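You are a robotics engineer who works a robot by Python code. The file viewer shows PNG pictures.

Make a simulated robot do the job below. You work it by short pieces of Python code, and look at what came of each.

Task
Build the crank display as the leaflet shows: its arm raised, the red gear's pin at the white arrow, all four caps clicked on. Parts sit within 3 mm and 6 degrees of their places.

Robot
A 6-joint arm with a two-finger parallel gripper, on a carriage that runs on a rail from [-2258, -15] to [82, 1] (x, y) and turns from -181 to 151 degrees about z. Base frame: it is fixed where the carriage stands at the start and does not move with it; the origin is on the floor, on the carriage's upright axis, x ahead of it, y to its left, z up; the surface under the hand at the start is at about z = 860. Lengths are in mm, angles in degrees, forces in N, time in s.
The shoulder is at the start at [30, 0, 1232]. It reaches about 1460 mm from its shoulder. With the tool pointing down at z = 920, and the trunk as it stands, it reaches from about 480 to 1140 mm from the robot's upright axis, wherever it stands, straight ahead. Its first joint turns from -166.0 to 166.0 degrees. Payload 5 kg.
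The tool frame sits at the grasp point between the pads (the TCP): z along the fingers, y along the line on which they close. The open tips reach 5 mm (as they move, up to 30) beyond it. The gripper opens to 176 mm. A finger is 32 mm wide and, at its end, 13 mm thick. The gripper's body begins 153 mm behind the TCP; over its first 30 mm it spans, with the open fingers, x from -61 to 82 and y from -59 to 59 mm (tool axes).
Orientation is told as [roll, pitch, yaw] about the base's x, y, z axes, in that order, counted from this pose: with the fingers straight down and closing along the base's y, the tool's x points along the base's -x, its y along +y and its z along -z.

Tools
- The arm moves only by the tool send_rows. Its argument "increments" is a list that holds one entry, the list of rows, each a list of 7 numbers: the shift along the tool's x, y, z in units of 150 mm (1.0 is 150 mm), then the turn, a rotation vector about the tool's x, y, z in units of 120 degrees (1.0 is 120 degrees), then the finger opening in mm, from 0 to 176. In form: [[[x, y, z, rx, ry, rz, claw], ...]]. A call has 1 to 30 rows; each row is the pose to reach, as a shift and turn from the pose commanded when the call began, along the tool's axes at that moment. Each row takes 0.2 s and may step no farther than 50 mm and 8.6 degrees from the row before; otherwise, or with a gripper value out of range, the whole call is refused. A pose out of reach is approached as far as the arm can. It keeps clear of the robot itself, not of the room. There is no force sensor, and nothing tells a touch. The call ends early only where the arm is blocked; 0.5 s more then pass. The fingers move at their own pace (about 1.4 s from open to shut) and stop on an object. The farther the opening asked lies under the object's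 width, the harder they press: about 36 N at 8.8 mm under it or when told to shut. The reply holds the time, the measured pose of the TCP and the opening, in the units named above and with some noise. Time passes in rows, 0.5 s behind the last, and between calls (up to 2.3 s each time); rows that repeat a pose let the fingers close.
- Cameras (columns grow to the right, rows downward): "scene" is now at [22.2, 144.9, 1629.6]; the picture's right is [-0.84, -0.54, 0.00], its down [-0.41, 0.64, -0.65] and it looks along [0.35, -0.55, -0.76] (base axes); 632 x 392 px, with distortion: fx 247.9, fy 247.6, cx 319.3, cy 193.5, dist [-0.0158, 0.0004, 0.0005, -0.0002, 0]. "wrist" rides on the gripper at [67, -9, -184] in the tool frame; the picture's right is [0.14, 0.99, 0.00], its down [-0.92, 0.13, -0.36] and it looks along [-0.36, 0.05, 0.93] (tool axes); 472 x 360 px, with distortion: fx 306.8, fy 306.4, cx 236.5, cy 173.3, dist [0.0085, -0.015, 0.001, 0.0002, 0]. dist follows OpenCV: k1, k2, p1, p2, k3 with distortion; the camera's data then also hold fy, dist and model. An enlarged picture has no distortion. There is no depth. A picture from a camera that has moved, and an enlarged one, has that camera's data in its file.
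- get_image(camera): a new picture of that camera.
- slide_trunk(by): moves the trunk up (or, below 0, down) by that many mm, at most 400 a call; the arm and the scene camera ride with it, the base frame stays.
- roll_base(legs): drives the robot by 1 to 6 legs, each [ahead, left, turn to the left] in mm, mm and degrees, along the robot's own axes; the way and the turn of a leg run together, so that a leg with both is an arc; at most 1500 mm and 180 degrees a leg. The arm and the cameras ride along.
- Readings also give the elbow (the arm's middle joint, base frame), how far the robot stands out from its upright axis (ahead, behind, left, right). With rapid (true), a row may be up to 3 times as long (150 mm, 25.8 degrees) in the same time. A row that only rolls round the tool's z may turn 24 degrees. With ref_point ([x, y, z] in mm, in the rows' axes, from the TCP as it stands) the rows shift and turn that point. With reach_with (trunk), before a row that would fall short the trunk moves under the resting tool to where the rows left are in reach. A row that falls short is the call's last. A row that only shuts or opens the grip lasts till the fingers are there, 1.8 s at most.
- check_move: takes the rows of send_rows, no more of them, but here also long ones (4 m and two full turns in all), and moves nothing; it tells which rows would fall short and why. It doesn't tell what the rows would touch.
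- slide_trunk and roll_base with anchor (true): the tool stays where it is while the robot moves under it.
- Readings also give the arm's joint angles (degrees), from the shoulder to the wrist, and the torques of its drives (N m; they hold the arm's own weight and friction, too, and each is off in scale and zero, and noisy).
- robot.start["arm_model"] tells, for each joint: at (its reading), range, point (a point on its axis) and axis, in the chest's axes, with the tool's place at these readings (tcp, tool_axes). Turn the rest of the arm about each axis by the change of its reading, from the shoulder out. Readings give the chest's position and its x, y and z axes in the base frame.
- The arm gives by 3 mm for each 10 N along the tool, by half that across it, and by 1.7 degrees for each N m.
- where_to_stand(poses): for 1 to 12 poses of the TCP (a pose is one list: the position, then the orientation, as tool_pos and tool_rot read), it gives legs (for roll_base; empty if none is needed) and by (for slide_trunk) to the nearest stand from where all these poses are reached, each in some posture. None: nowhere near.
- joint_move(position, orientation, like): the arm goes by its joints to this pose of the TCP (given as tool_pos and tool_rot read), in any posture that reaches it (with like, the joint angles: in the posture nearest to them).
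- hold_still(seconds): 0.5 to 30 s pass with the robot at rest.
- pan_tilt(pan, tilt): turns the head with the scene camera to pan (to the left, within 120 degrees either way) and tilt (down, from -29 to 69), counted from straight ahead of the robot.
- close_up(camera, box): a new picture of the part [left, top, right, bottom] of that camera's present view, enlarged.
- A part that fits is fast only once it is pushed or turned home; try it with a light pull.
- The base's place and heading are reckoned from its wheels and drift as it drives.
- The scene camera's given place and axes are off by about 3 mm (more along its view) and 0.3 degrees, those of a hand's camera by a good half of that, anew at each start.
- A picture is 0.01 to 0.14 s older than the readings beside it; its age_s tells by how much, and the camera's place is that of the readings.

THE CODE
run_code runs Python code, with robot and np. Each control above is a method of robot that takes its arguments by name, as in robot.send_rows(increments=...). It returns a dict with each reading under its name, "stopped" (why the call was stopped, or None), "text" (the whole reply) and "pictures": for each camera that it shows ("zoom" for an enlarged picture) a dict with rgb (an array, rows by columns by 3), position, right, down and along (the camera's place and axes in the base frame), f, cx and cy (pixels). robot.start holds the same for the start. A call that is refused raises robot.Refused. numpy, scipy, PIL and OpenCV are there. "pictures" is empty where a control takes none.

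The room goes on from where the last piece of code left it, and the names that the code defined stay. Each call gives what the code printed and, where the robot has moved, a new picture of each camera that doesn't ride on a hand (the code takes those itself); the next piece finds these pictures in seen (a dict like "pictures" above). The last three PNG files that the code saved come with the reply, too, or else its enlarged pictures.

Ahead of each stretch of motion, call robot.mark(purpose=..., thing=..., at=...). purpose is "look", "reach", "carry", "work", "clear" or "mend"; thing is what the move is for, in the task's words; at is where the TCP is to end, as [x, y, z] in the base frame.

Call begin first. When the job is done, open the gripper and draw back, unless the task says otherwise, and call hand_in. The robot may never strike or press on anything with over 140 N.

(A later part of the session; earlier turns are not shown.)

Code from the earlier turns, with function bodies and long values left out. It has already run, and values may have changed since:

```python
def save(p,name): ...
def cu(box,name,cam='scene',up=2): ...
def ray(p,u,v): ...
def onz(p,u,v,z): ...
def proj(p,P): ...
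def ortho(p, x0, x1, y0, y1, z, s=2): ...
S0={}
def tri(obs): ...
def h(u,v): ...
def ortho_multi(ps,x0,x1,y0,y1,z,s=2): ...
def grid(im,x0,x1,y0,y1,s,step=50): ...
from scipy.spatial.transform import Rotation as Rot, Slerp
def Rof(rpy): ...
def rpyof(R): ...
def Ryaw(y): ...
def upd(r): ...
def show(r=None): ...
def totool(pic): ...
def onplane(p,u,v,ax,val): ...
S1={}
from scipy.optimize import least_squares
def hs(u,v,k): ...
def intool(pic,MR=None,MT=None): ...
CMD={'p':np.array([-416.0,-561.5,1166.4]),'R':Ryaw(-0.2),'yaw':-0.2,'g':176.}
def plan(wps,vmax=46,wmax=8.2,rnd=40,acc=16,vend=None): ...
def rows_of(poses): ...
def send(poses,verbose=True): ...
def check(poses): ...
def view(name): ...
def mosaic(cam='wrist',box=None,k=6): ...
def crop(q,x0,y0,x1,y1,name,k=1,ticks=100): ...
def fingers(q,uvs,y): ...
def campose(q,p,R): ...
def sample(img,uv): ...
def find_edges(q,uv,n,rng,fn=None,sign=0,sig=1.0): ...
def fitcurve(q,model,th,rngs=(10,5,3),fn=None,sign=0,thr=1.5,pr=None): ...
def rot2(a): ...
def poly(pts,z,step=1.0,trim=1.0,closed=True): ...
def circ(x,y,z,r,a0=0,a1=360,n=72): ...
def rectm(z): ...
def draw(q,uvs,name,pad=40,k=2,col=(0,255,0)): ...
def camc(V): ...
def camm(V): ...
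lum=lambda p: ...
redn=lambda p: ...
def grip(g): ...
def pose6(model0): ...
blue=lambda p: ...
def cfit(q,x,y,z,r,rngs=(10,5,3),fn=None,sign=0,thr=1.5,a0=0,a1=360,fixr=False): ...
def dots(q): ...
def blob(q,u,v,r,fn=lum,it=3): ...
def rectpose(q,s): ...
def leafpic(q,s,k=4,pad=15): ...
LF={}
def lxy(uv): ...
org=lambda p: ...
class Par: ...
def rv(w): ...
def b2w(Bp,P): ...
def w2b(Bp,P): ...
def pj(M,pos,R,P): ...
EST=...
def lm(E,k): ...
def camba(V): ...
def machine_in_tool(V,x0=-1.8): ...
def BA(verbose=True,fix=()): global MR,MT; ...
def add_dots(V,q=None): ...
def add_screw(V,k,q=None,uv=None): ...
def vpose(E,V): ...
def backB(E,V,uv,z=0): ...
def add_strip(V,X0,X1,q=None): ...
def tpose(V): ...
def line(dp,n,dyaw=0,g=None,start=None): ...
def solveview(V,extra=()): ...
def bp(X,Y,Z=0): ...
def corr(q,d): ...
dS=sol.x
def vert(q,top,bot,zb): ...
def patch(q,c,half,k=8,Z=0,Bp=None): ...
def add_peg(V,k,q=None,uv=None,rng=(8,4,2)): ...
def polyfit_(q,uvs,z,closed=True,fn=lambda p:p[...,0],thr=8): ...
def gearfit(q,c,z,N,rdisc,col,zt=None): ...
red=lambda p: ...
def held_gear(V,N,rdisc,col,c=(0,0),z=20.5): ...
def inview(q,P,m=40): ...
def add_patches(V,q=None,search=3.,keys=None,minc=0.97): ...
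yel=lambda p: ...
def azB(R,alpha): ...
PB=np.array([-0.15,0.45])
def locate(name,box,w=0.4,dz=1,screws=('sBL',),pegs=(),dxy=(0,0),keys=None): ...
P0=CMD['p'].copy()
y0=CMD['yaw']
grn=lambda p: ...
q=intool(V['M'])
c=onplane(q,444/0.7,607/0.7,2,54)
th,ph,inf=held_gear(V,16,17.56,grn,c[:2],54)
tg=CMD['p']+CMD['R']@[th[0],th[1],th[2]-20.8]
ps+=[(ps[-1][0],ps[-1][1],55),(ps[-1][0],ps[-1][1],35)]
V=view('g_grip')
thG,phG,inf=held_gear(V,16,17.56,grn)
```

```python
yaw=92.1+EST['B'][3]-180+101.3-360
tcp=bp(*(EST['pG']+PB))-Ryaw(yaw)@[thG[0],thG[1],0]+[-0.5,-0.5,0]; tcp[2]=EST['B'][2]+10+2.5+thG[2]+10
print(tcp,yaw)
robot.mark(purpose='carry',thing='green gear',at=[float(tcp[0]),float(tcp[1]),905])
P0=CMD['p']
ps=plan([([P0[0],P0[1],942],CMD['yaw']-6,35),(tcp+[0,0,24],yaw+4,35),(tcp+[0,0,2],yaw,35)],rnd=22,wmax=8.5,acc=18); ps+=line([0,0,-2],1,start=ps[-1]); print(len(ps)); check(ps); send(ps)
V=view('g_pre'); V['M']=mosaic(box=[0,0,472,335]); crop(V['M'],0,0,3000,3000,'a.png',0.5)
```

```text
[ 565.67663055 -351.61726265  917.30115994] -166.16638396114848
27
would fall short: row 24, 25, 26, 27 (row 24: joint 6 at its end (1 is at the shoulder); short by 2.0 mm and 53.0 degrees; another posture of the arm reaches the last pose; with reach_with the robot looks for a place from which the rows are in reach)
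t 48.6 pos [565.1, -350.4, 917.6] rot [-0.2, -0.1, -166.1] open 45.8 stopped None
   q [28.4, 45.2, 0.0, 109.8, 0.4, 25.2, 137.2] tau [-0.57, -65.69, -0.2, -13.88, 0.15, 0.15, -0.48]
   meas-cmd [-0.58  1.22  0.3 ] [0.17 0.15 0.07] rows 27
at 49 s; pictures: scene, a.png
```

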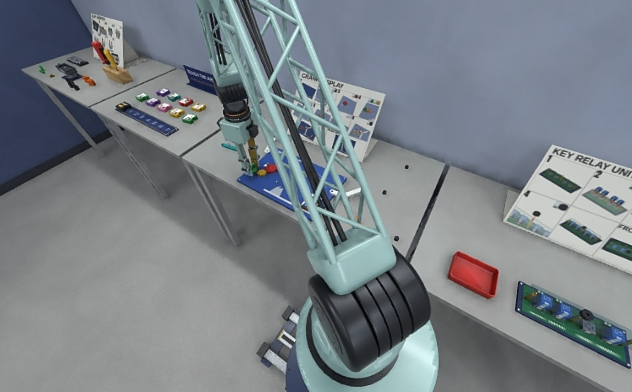

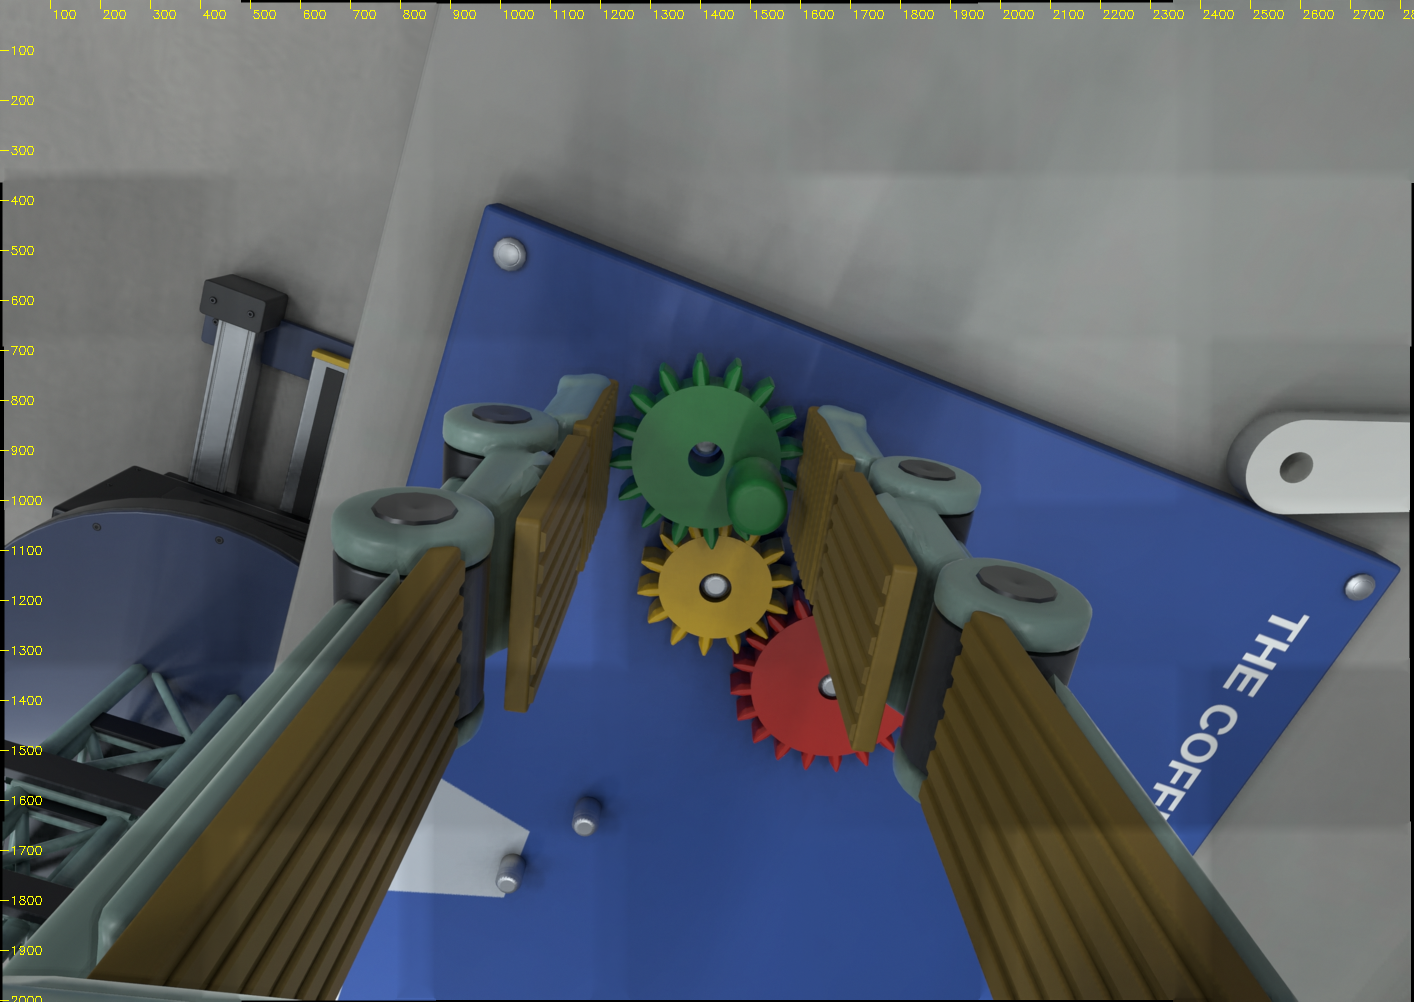

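```python
def rows_of(poses):
    return [[float(x) for x in np.r_[CMD['R'].T@(P-CMD['p'])/150,0,0,-(y-CMD['yaw'])/120,np.clip(g,0,176)]] for P,y,g in poses]
_t=Rot.from_matrix(CMD['R'].T@Ryaw(CMD['yaw']+30)).as_rotvec(degrees=True)/120; print(_t,rows_of([(CMD['p'],CMD['yaw']+30,10)]))
def go(ps):
    t=robot.check_move(increments=[rows_of(ps)])['text']
    if 'every row is in reach' not in t: raise RuntimeError(t)
    return send(ps)
V['obs']={}; add_patches(V); add_screw(V,'sBL'); add_screw(V,'sTL')
solveview(V); q=camba(V)
for k,uv in V['obs'].items(): print(k,(proj(q,lm(EST,k))-uv).round(1),end=' ')
print()
th,ph,inf=held_gear(V,16,17.56,grn,(1.4,0),20.5)
P,R=tpose(V); bot=P+R@[th[0],th[1],th[2]+10]; print('gear bottom',w2b(EST['B'],bot).round(2),'peg',EST['pG']+PB,'knob',azB(R,ph%22.5+90))
hole,disc,phw,uvs=gearfit(q,lm(EST,'pY'),EST['B'][2]+10,14,14.97,yel,EST['B'][2]+8.5)
print('yellow centre',w2b(EST['B'],np.r_[disc[:2],0])[:2],'teeth',(phw-EST['B'][3])%(360/14)+360/7)
pk=lm(EST,'pG'); cxy=bp(*(EST['pG']+PB))[:2]; c=circ(*cxy,pk[2],2.3)[0]; c2=circ(*cxy,pk[2]-2.5,4)[0]
draw(q,[proj(q,c[::3]),proj(q,c2[::3])],'a.png',pad=40,k=6);
```

```text
[ 0.    0.   -0.25] [[0.0, 0.0, 0.0, 0.0, 0.0, -0.25, 10.0]]
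x0 [ 0.72 -1.65] 0.998; x1 [ 0.83 -1.6 ] 0.994; x2 [ 0.94 -1.6 ] 0.994; x3 [ 1.13 -1.62] 0.983; t1 [ 0.72 -0.45] 0.999; 
sBL [ 590.96 -291.4     4.  ] 0.36 0.9305555555555556
sTL [ 592.54 -534.6     4.24] 0.83 0.8333333333333334
view [ 0.29  0.29 -0.42  0.3  -0.03  0.03] +- [0.07 0.09 0.16 0.06 0.05 0.02] max res 0.8
x0 [-0.2 -0.1] x1 [0.  0.1] x2 [-0.   0.1] x3 [ 0.1 -0.2] t1 [0.1 0.1] sBL [-0.2 -0.3] sTL [0.3 0.5] 
held [ 1.36  0.08 20.48 -0.03 -0.14] 0.38 0.78 phase [10.98 10.95]
gear bottom [24.41 59.87 12.07] peg [24.20059696 59.82932906] knob 92.48619053872903
hole [ 531.78 -367.59    4.22] 0.11 1.0
disc [ 531.76 -367.59   14.96] 0.39 0.82
tooth phase [12.66 12.48] pitch 25.714285714285715
yellow centre [60.10081386 76.27176496] teeth 63.47551341822719
at 49 s; pictures: a.png
```

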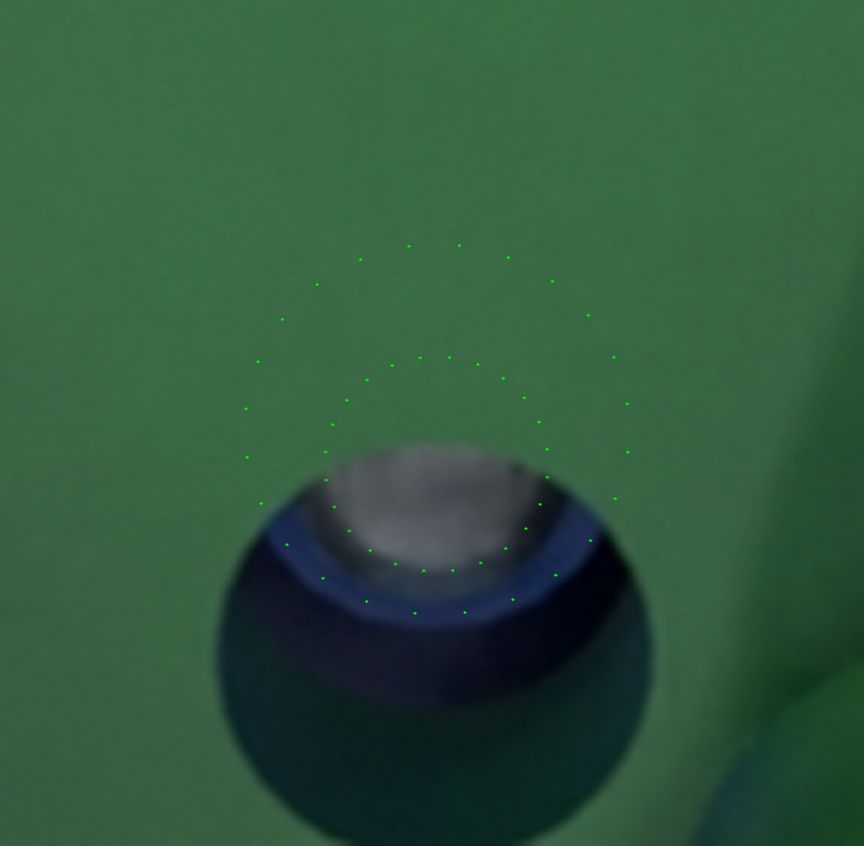

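```python
ps=line([0.1,0,-13.5],5); send(ps)
V=locate('g_in',[140,50,472,300],screws=('sBL','sTL'))
th,ph,inf=held_gear(V,16,17.56,grn,(1.4,0),20.5)
P,R=tpose(V); bot=P+R@[th[0],th[1],th[2]+10]; print('gear bottom',w2b(EST['B'],bot).round(2),'knob',azB(R,ph%22.5+90))
crop(V['M'],200,300,1100,1300,'a.png',1.1)
```

```text
t 49.9 pos [565.2, -349.9, 904.6] rot [0.1, 0.0, -166.1] open 45.8 stopped None
   q [28.3, 46.1, 0.0, 110.0, 0.1, 23.9, 137.5] tau [1.61, -61.34, -0.1, -11.7, 0.33, -0.14, -0.45]
   meas-cmd [-0.58  1.72  0.8 ] [-0.1  -0.02  0.07] rows 5
x0 [ 0.47 -1.1 ] 0.998; x1 [ 0.51 -1.09] 0.998; x2 [ 0.58 -1.11] 0.998; x3 [ 0.68 -1.16] 0.987; t1 [ 0.59 -0.53] 0.999; 
sBL [ 591.23 -291.72    4.01] 0.33 0.9583333333333334
sTL [ 592.7  -533.99    4.21] 0.88 0.7777777777777778
view [ 0.02  0.69  0.88  0.09 -0.17  0.09] +- [0.06 0.08 0.16 0.06 0.06 0.02] max res 1.1
held [ 1.4   0.08 20.45  0.05  0.01] 0.22 0.78 phase [10.99 10.91]
gear bottom [24.48 59.57 -0.1 ] knob 92.58074408830748
at 50 s; pictures: scene, a.png
```

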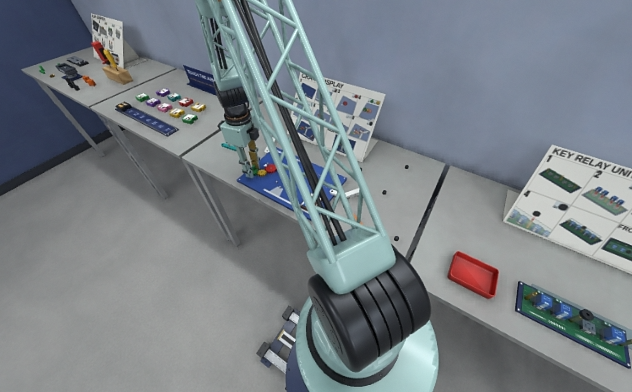

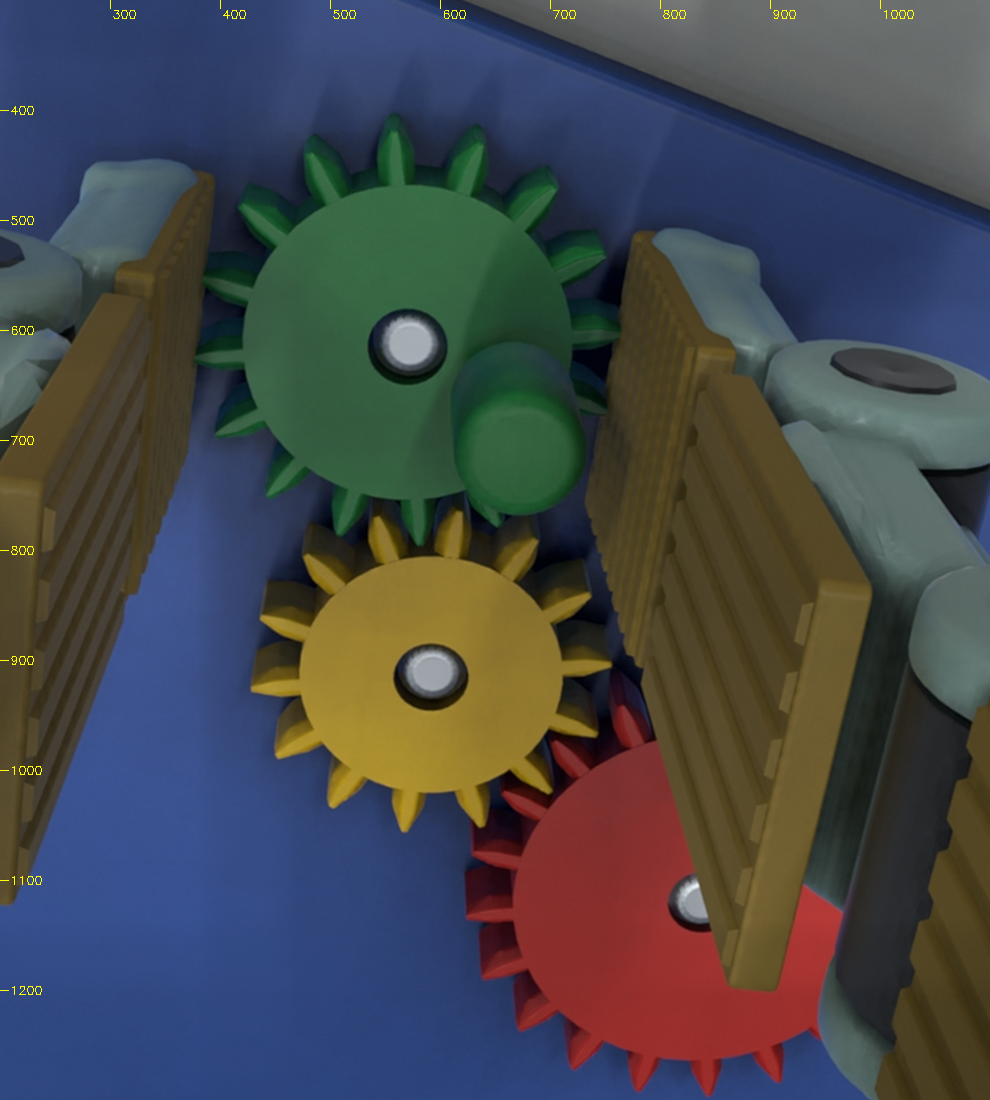

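```python
robot.mark(purpose='clear',thing='green gear',at=[566,-352,940])
P0=CMD['p'].copy(); y0=CMD['yaw']
send([(P0+[0,0,1.0],y0,35),(P0+[0,0,1.0],y0,53)])
robot.mark(purpose='reach',thing='teal link',at=[804,-425,893])
ps=plan([([P0[0],P0[1],958],y0,53),([804,-426,955],-172.6,34),([804,-426,927],-172.6,32)],rnd=22); go(ps)
V=view('t_lo'); V['M']=mosaic(box=[130,0,472,335]); crop(V['M'],0,0,3000,3000,'a.png',0.65)
```

```text
t 50.6 pos [563.9, -350.8, 904.4] rot [0.0, 0.0, -166.1] open 53.2 stopped None
   q [28.4, 46.2, 0.0, 109.9, 0.4, 23.9, 137.2] tau [1.08, -64.5, 0.01, -14.61, -0.2, -0.18, -0.51]
   meas-cmd [-1.88  0.82 -0.4 ] [0.   0.   0.07] rows 2
t 53.3 pos [803.9, -423.9, 926.6] rot [0.1, -0.1, -172.5] open 32.6 stopped None
   q [25.4, 59.7, 0.0, 69.1, -0.2, 51.3, 147.1] tau [-0.77, -82.43, -0.64, -20.42, 0.0, -0.09, -0.58]
   meas-cmd [-0.1  2.1 -0.4] [-0.11  0.09  0.1 ] rows 10
at 53 s; pictures: scene, a.png
```

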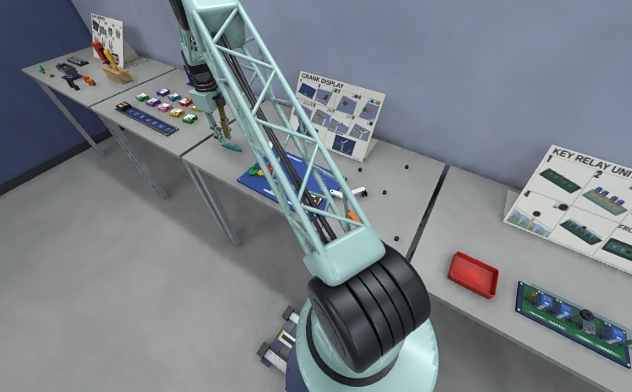

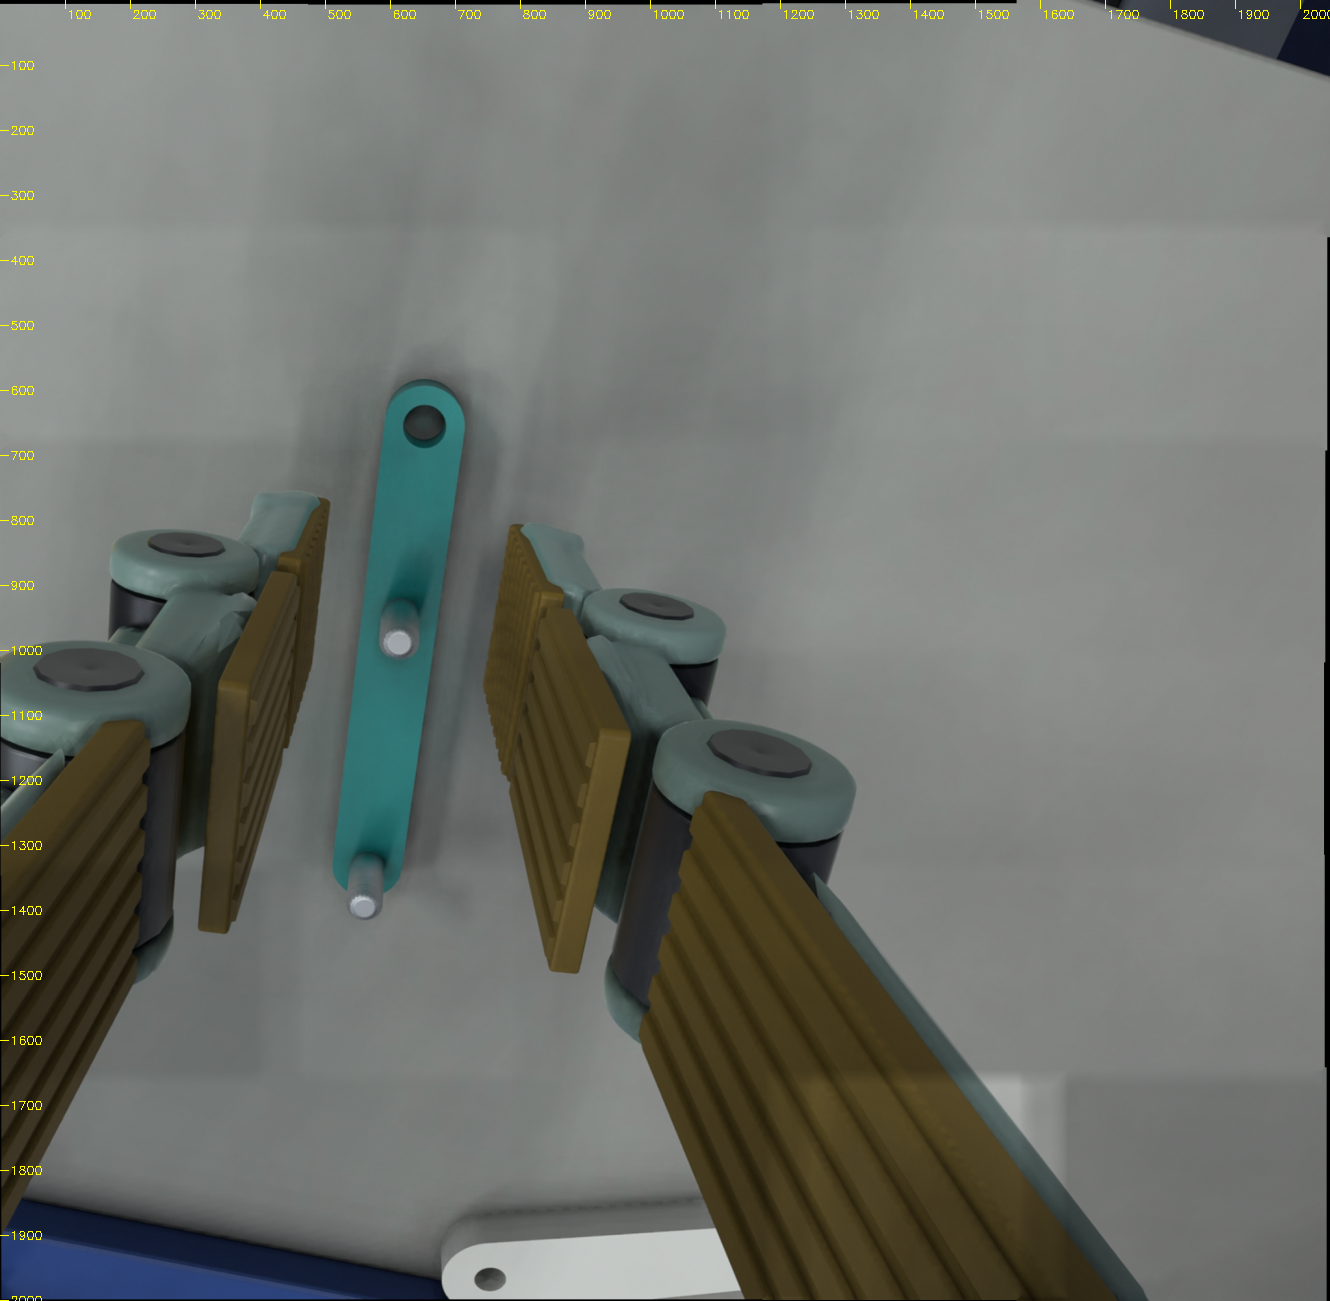

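```python
def link_model(L,r0,r1,holes=(0,),rh=4.24,sides=(1,-1),s0=3,s1=3):
    P=[];T=[]
    for hx in holes:
        a,b=circ(hx,0,0,rh); P.append(a);T.append(b)
    al=np.arcsin((r0-r1)/L)
    for s in sides:
        a,b=poly([[r0*np.sin(al),s*r0*np.cos(al)],[L+r1*np.sin(al),s*r1*np.cos(al)]],0,60,trim=s0,closed=False); P.append(a);T.append(b)
    a,b=circ(L,0,0,r1,-85,85,30); P.append(a);T.append(b)
    a,b=circ(0,0,0,r0,95,265,30); P.append(a);T.append(b)
    return np.concatenate(P),np.concatenate(T)
tealc=lambda p:0.5*(p[...,1]+p[...,2])-p[...,0]
q=intool(V['M']); z=54.6
c=onplane(q,424/0.65,426/0.65,2,z); hole,inf=cfit(q,c[0],c[1],z,4.24,(5,3),fn=tealc); print(hole.round(2))
pins=[]
for uv in((399,642),(362,906)):
    c=onplane(q,*np.array(uv)/0.65,2,z-18); t,i2=cfit(q,c[0],c[1],z-18,2.4,(4,2),fn=lum); pins.append(t); print('pin',t.round(2),np.linalg.norm(t[:2]-hole[:2]).round(2))
ang=np.degrees(np.arctan2(*(pins[1][:2]-hole[:2])[::-1]))
th,inf=fitcurve(q,lambda t: pose6(link_model(t[3],t[4],t[4]))([t[0],t[1],z,t[2],0,0]),[hole[0],hole[1],ang,102,8],(6,3,2),fn=tealc,thr=2); print(th.round(2),inf['rms'],inf['frac'])
draw(q,[inf['uv']],'a.png',pad=60,k=1.4)
for y in (16.5,17): fingers(V['M'],np.array([(330,501),(312,662),(510,526),(484,686)])/0.65,y)
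```

```text
[26.26 -0.35  4.27]
pin [-13.5   -0.     2.36] 39.77
pin [-74.68   0.08   2.7 ] 100.94
[ 26.27  -0.34 179.48 101.5    8.01] 0.19981713250998012 0.9603174603174603
[ 14.1 -16.5  31.6] [-18.5 -16.5  33.2] [15.4 16.5 25.6] [-15.2  16.5  23.5] 
[ 10.8 -17.   45.5] [-23.9 -17.   47.2] [14.4 17.  29.8] [-16.8  17.   27.6]
at 53 s; pictures: a.png
```

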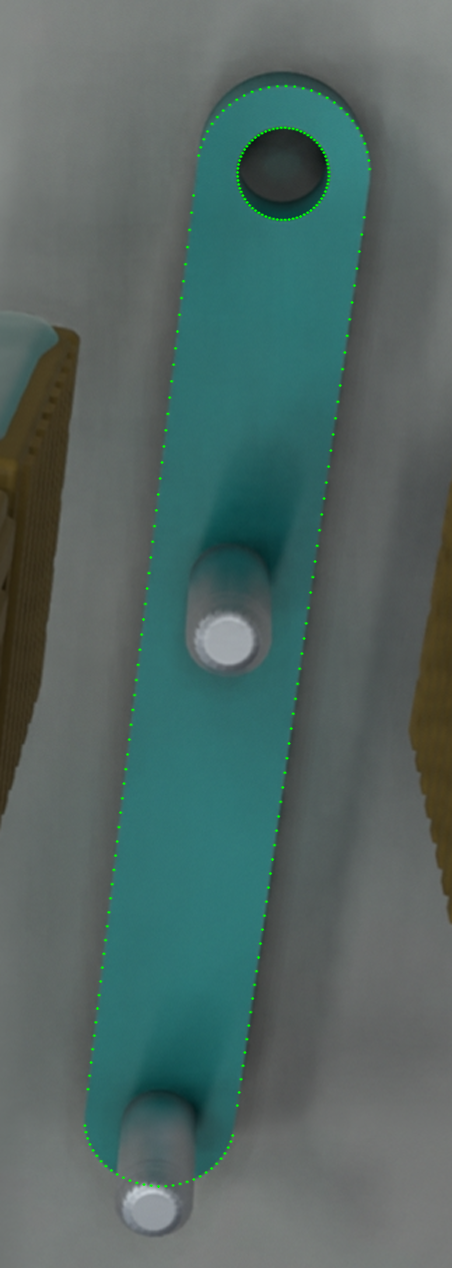

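```python
tg=CMD['p']+CMD['R']@[th[0]-27,-0.1,z-20.8]
ps=plan([(tg,-172.1,27)],acc=12); ps+=[(ps[-1][0],ps[-1][1],27),(ps[-1][0],ps[-1][1],6)]
send(ps)
V=view('t_grip'); V['M']=mosaic(box=[190,70,290,270]); crop(V['M'],0,0,3000,3000,'a.png',1.0)
def held_link(V,L,r0,r1,col,init,holes=(0,),sides=(1,-1),rng=(14,7,3,2),zp=None):
    q=intool(V['M']); m=pose6(link_model(L,r0,r1,holes,sides=sides))
    h0,_=cfit(q,init[0],init[1],init[2],4.24,(14,7,3),fn=col,thr=3,fixr=True)
    th,inf=fitcurve(q,m,[h0[0],h0[1],init[2],init[3],0,0],rng[1:],fn=col,thr=2,pr=lambda x:np.r_[x[4:]/0.15,(x[2]-(zp or init[2]))/0.5])
    print('held',th.round(2),round(inf['rms'],2),round(inf['frac'],2)); return th,inf
thT,inf=held_link(V,101.5,8,8,tealc,[27,0,20.8,180]); draw(V['M'],[inf['uv']],'b.png',pad=60,k=1.2);
```

```text
t 55.0 pos [802.0, -425.3, 894.2] rot [0.1, -0.2, -172.0] open 16.1 stopped None
   q [25.5, 61.7, 0.0, 69.1, -0.2, 49.4, 146.5] tau [0.24, -81.46, 0.1, -19.28, -0.01, -0.15, -0.47]
   meas-cmd [-1.26  0.69  1.  ] [-0.13  0.18  0.1 ] rows 5
held [ 27.85   0.13  20.51 180.17   0.01   0.32] 0.26 0.78
at 55 s; pictures: scene, a.png, b.png
```

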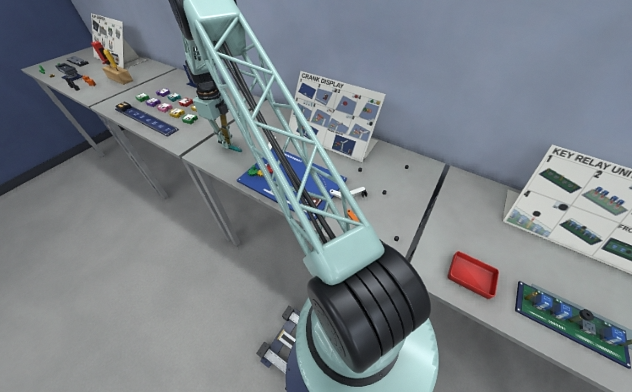

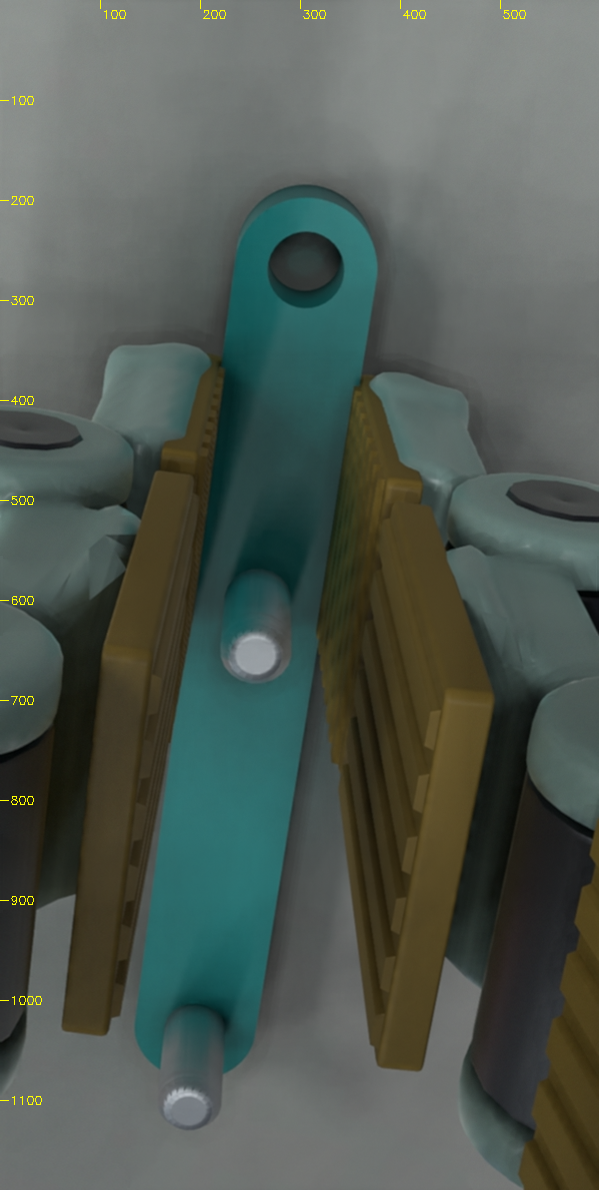

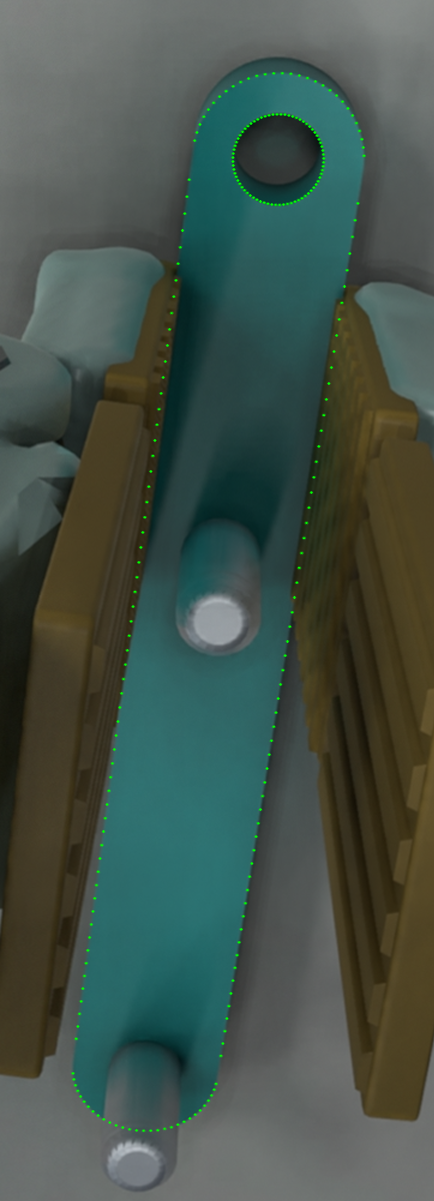

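```python
qr=S1['r']
ob={k:blob(qr,*h(*uv),3,org) for k,uv in {'d0':(161,201),'d12':(233,325),'d6':(208,257)}.items()}
ob.update({k:np.array(h(*uv)) for k,uv in {'sTR':(388,244),'sBR':(120,588)}.items()})
sol=least_squares(lambda d: np.r_[np.concatenate([(proj(corr(qr,d),lm(EST,k))-uv)/0.4 for k,uv in ob.items()]),(d[:3]-dS[:3])/2,(d[3:]-dS[3:])/0.15],dS)
print(sol.x.round(2),(sol.fun[:-6]*0.4).round(1)); qr=corr(qr,sol.x)
def holes(q,uvs,z,fn=lum):
    out=[]
    for uv in uvs:
        c=onz(q,*uv,z); t,i=cfit(q,c[0],c[1],z,4.24,(3,2),fn=fn); out.append(t)
    d=out[1][:2]-out[0][:2]; print(np.round(out,2).tolist(),np.linalg.norm(d).round(2),np.degrees(np.arctan2(d[1],d[0])).round(1)); return out
OR=holes(qr,[h(427,528),h(535,657)],872.2,lambda p:p[...,0]); BE=holes(qr,[h(282,356),h(383,393)],882.2)
holes(corr(S0['d'],dS),[h(387,582),h(581,653)],882.2)
holes(S0['w'],[h(630,397),h(813,211)],872.2,lambda p:p[...,0])
holes(corr(S0['e'],dS),[h(547,529),h(682,215)],872.2)
for uv in[(524,164),(928,140),(735,360)]: print('cap',onz(qr,*h(*uv),876).round(1))
print('cap',onz(corr(S0['c'],dS),*h(983,722),876).round(1))
sc=EST['leaf']; 
for k in('cR','cM','cT','cW','pT','pW'): print(k,(LF[k]*sc[:2]+sc[2:]).round(2))
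```

```text
[ 1.84 -5.25  1.18  0.15  0.11 -0.23] [-0.   0.3  0.   0.1  0.   0.2  0.  -0.1 -0.1 -0.5]
[[123.39, -394.18, 4.01], [53.56, -359.33, 4.09]] 78.05 153.5
[[224.53, -438.79, 4.09], [174.5, -444.65, 4.09]] 50.37 -173.3
[[224.3, -438.64, 4.24], [174.28, -444.55, 4.23]] 50.37 -173.3
[[118.58, -395.14, 3.97], [48.8, -360.71, 3.99]] 77.82 153.7
[[617.13, -499.66, 4.25], [655.78, -597.81, 4.01]] 105.49 -68.5
cap [ 189.7 -621.5  876. ]
cap [  22.6 -749.3  876. ]
cap [  47.2 -555.8  876. ]
cap [ -72.1 -379.6  876. ]
cR [ 57.64 121.2 ]
cM [134.26 107.32]
cT [115.17 165.8 ]
cW [164.72 158.9 ]
pT [146.67  69.18]
pW [175.45  53.94]
at 55 s; pictures: none, as the robot has not moved
```

```python
yaw=107.9+EST['B'][3]-180+thT[3]-360
pT=np.array([146.6,69.12])
tcp=bp(*pT)-Ryaw(yaw)@[thT[0],thT[1],0]; tcp[2]=EST['B'][2]+10+2.5+thT[2]+10
print(tcp,yaw)
robot.mark(purpose='carry',thing='teal link',at=[float(tcp[0]),float(tcp[1]),905])
P0=CMD['p']
ps=plan([([P0[0],P0[1],958],CMD['yaw'],6),(tcp+[0,0,40],yaw,6),(tcp+[0,0,2],yaw,6)],rnd=22); ps+=line([0,0,-2],1,start=ps[-1]); go(ps)
V=view('t_pre'); V['M']=mosaic(box=[0,0,472,335]); crop(V['M'],0,0,3000,3000,'a.png',0.5)
```

```text
[ 453.9254337  -387.54311129  917.34404917] -71.49664288734152
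t 59.1 pos [453.2, -385.6, 918.2] rot [0.0, 0.1, -71.6] open 15.6 stopped None
   q [35.8, 42.0, 0.0, 119.8, 0.4, 18.2, 35.2] tau [-0.25, -59.33, -0.22, -10.2, 0.15, -0.13, -0.47]
   meas-cmd [-0.73  1.94  0.86] [ 0.09  0.03 -0.1 ] rows 18
at 59 s; pictures: scene, a.png
```

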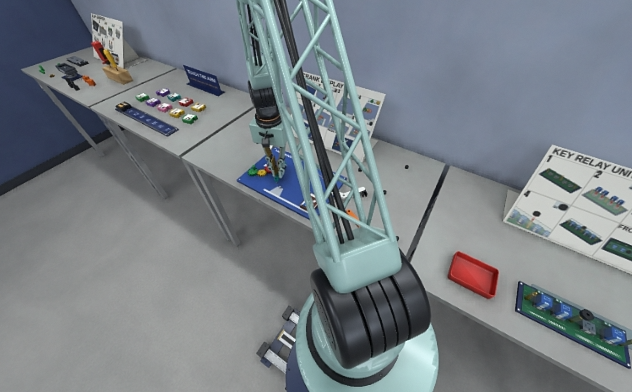

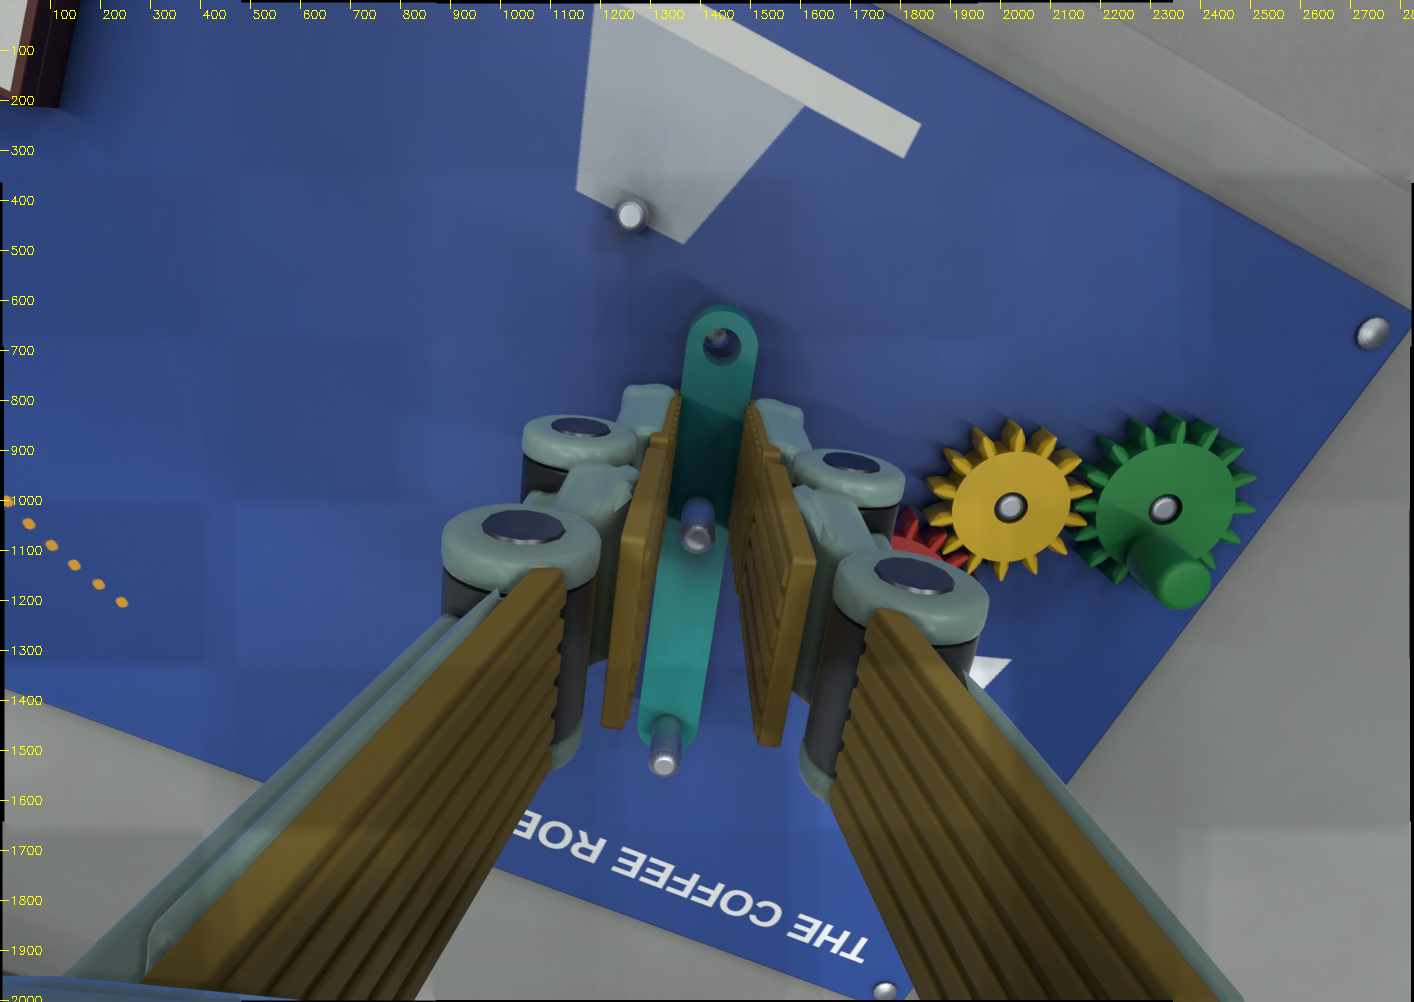

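```python
V['obs']={}; add_patches(V); add_screw(V,'sBL'); add_dots(V); add_peg(V,'pW')
solveview(V); q=camba(V)
for k,uv in V['obs'].items(): print(k,(proj(q,lm(EST,k))-uv).round(1),end=' ')
print()
th,inf=held_link(V,101.5,8,8,tealc,[27.85,0.1,20.5,180.17])
P,R=tpose(V); bot=P+R@[th[0],th[1],th[2]+10]; print('hole bottom',w2b(EST['B'],bot).round(2),'peg',pT,'dir',azB(R,th[3]))
pk=lm(EST,'pT'); cxy=bp(*pT)[:2]; c=circ(*cxy,pk[2],2.3)[0]; c2=circ(*cxy,pk[2]-2.5,4)[0]
draw(q,[proj(q,c[::3]),proj(q,c2[::3])],'a.png',pad=40,k=6)
pk=lm(EST,'pW'); cxy=bp(*(EST['pW']+PB))[:2]; c=circ(*cxy,pk[2],2.3)[0]; c2=circ(*cxy,pk[2]-2.5,4)[0]
draw(q,[proj(q,c[::3]),proj(q,c2[::3])],'b.png',pad=20,k=6);
```

```text
x0 [ 0.42 -0.13] 0.998; x1 [ 0.51 -0.11] 0.998; x2 [ 0.59 -0.16] 0.997; x3 [ 0.71 -0.23] 0.998; x4 [ 0.8  -0.24] 0.998; a2 [0.81 0.44] 0.998; t0 [1.3  0.49] 0.999; t1 [1.27 0.38] 0.999; t2 [1.25 0.34] 0.999; stL [1.22 0.52] 0.997; 
sBL [ 590.09 -290.22    4.15] 0.88 0.9166666666666666
pW [ 414.43 -345.92    2.34] 0.34 0.99
view [ 1.2  -0.54 -0.5   0.15  0.   -0.09] +- [0.02 0.03 0.05 0.02 0.01 0.01] max res 7.8
x0 [ 0.  -0.2] x1 [-0.   0.1] x2 [0.1 0. ] x3 [ 0.4 -0. ] x4 [0.1 0.1] a2 [-0.2  0.1] t0 [-0.1  0.4] t1 [0.2 0.1] t2 [-0.4 -0.2] stL [-0.5  0. ] sBL [ 0.4 -0.1] d0 [0.  0.1] d1 [0.1 0.1] d2 [ 0.  -0.1] d3 [-0.1 -0.1] d4 [-0.1 -0.1] pW [ 4.7 -1.1] 
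held [ 28.01   0.05  19.75 180.07  -0.     0.59] 0.31 0.7
hole bottom [145.5   69.45  12.83] peg [146.6   69.12] dir 107.91220766215423
at 59 s; pictures: a.png, b.png
```

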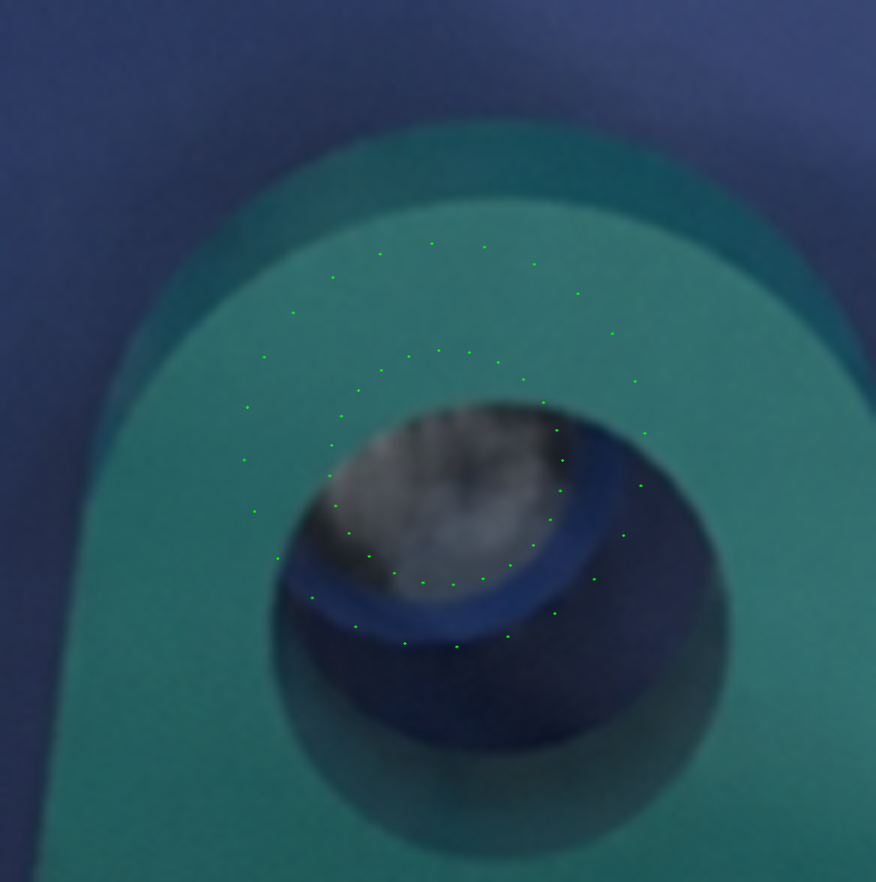

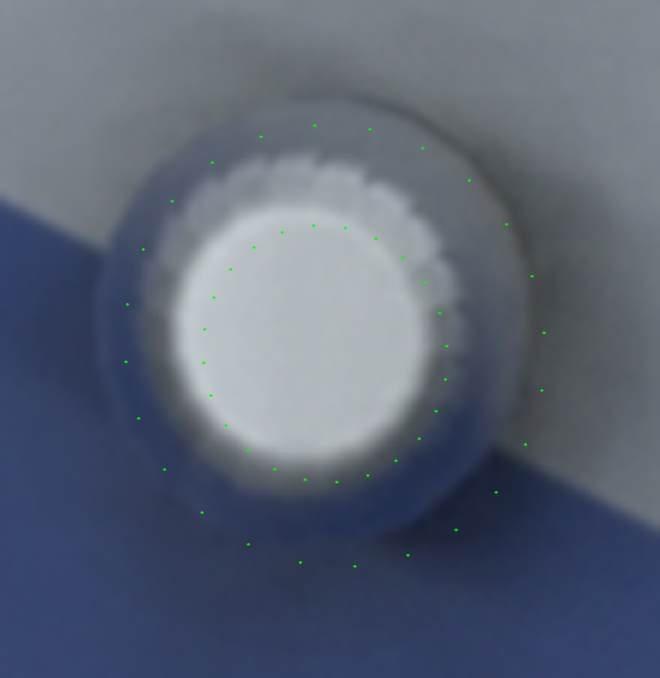

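```python
pW=w2b(EST['B'],onz(q,*V['obs']['pW'],EST['B'][2]+9.4))[:2]; print('white peg',pW)
pT=np.array([146.9,69.15]); V['obs'].pop('pW')
ps=line([-1.2,0.25,-1.8],1,0.12); ps+=line([0,0,-12],4,start=ps[-1]); send(ps)
V=locate('t_in',[130,0,400,335],screws=())
th,inf=held_link(V,101.5,8,8,tealc,[27.85,0.1,20.3,180.1])
P,R=tpose(V); bot=P+R@[th[0],th[1],th[2]+10]; print('hole bottom',w2b(EST['B'],bot).round(2),'dir',azB(R,th[3]))
crop(V['M'],200,300,1100,1650,'a.png',0.9)
```

```text
white peg [176.00026159  54.10892152]
t 60.5 pos [451.3, -386.5, 905.8] rot [0.1, -0.1, -71.6] open 15.6 stopped None
   q [35.8, 43.0, 0.0, 120.2, -0.1, 16.7, 35.7] tau [1.58, -57.22, 0.76, -9.85, 0.03, -0.09, -0.61]
   meas-cmd [-1.43  0.79  2.26] [-0.06 -0.13 -0.22] rows 5
x1 [0.64 0.78] 0.998; x2 [0.59 0.72] 0.998; x3 [0.57 0.62] 0.998; x4 [0.44 0.49] 0.997; a2 [0.98 0.52] 1.0; t0 [ 1.11 -0.06] 0.999; t1 [ 1.01 -0.11] 0.999; t2 [ 0.89 -0.21] 0.999; stL [1.1 0. ] 0.997; 
view [ 0.79  0.07  1.27 -0.07 -0.04 -0.2 ] +- [0.03 0.03 0.09 0.03 0.05 0.01] max res 1.6
held [ 27.95   0.03  20.19 180.02   0.01   0.31] 0.29 0.72
hole bottom [147.07  68.76   0.25] dir 107.96432300555477
at 61 s; pictures: scene, a.png
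```

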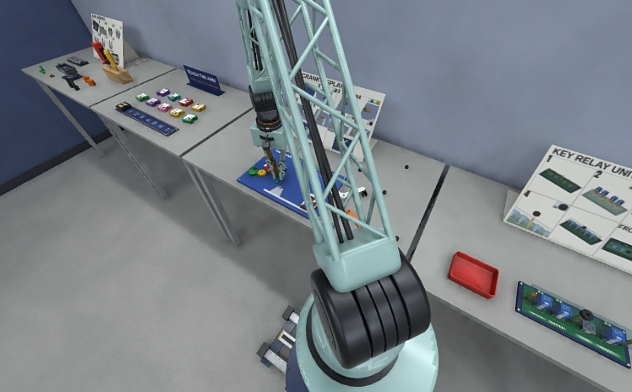

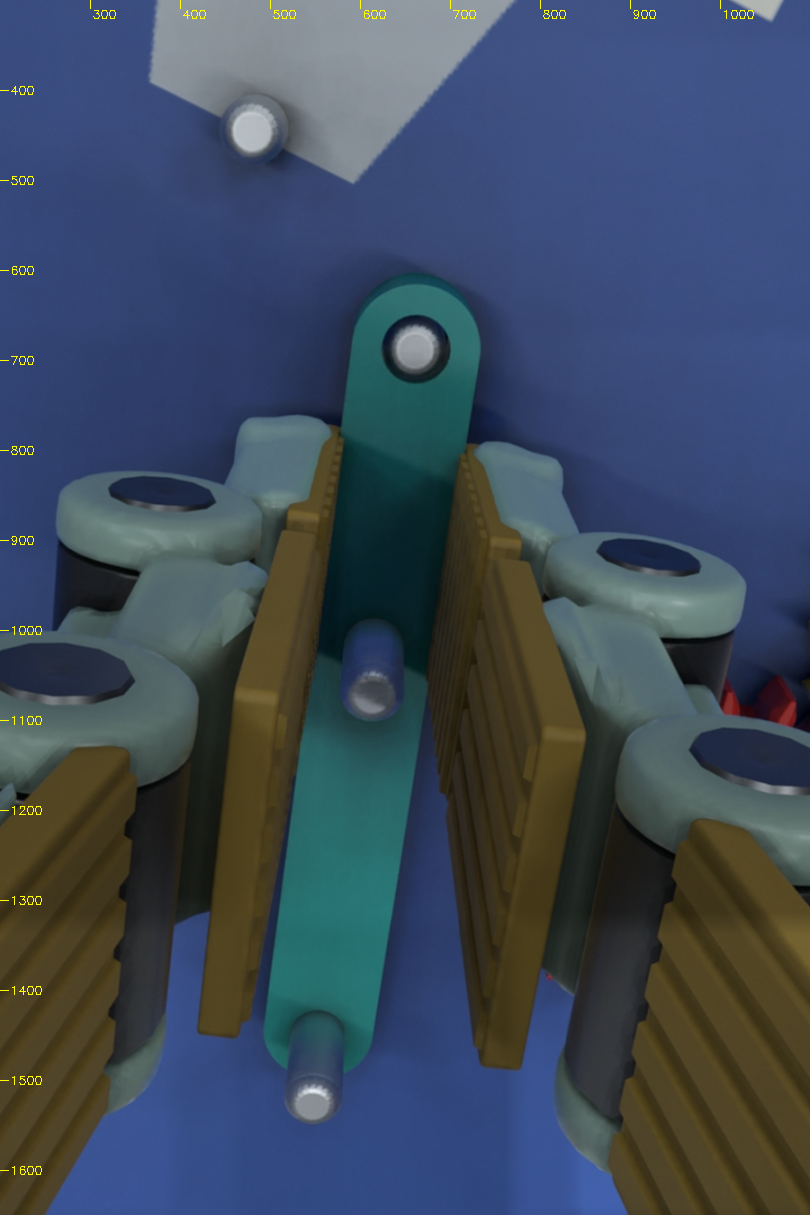

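```python
robot.mark(purpose='clear',thing='teal link',at=[453,-387,940])
P0=CMD['p'].copy(); y0=CMD['yaw']
send([(P0+[0,0,1.2],y0,6),(P0+[0,0,1.2],y0,26)])
robot.mark(purpose='reach',thing='white link',at=[646,-576,893])
ps=plan([([P0[0],P0[1],955],y0,26),([646,-576.5,952],-68.5,38),([646,-576.5,927],-68.5,38)],rnd=22); go(ps)
V=view('w_lo'); V['M']=mosaic(box=[60,0,400,240]); crop(V['M'],0,0,3000,3000,'a.png',0.7)
```

```text
t 61.3 pos [450.8, -386.4, 905.7] rot [0.1, -0.1, -71.6] open 25.1 stopped None
   q [35.8, 43.0, 0.0, 120.3, -0.1, 16.6, 35.7] tau [1.23, -60.11, 0.48, -10.08, 0.33, -0.28, -0.51]
   meas-cmd [-1.93  0.89  0.96] [-0.06 -0.13 -0.22] rows 2
t 64.1 pos [647.5, -577.1, 929.4] rot [0.1, -0.1, -68.4] open 36.8 stopped None
   q [38.3, 55.5, 0.0, 79.5, 0.1, 44.9, 29.9] tau [2.0, -79.3, 0.18, -19.61, 0.09, -0.11, -0.48]
   meas-cmd [ 1.5 -0.6  2.4] [-0.06 -0.13  0.1 ] rows 10
at 64 s; pictures: scene, a.png
```

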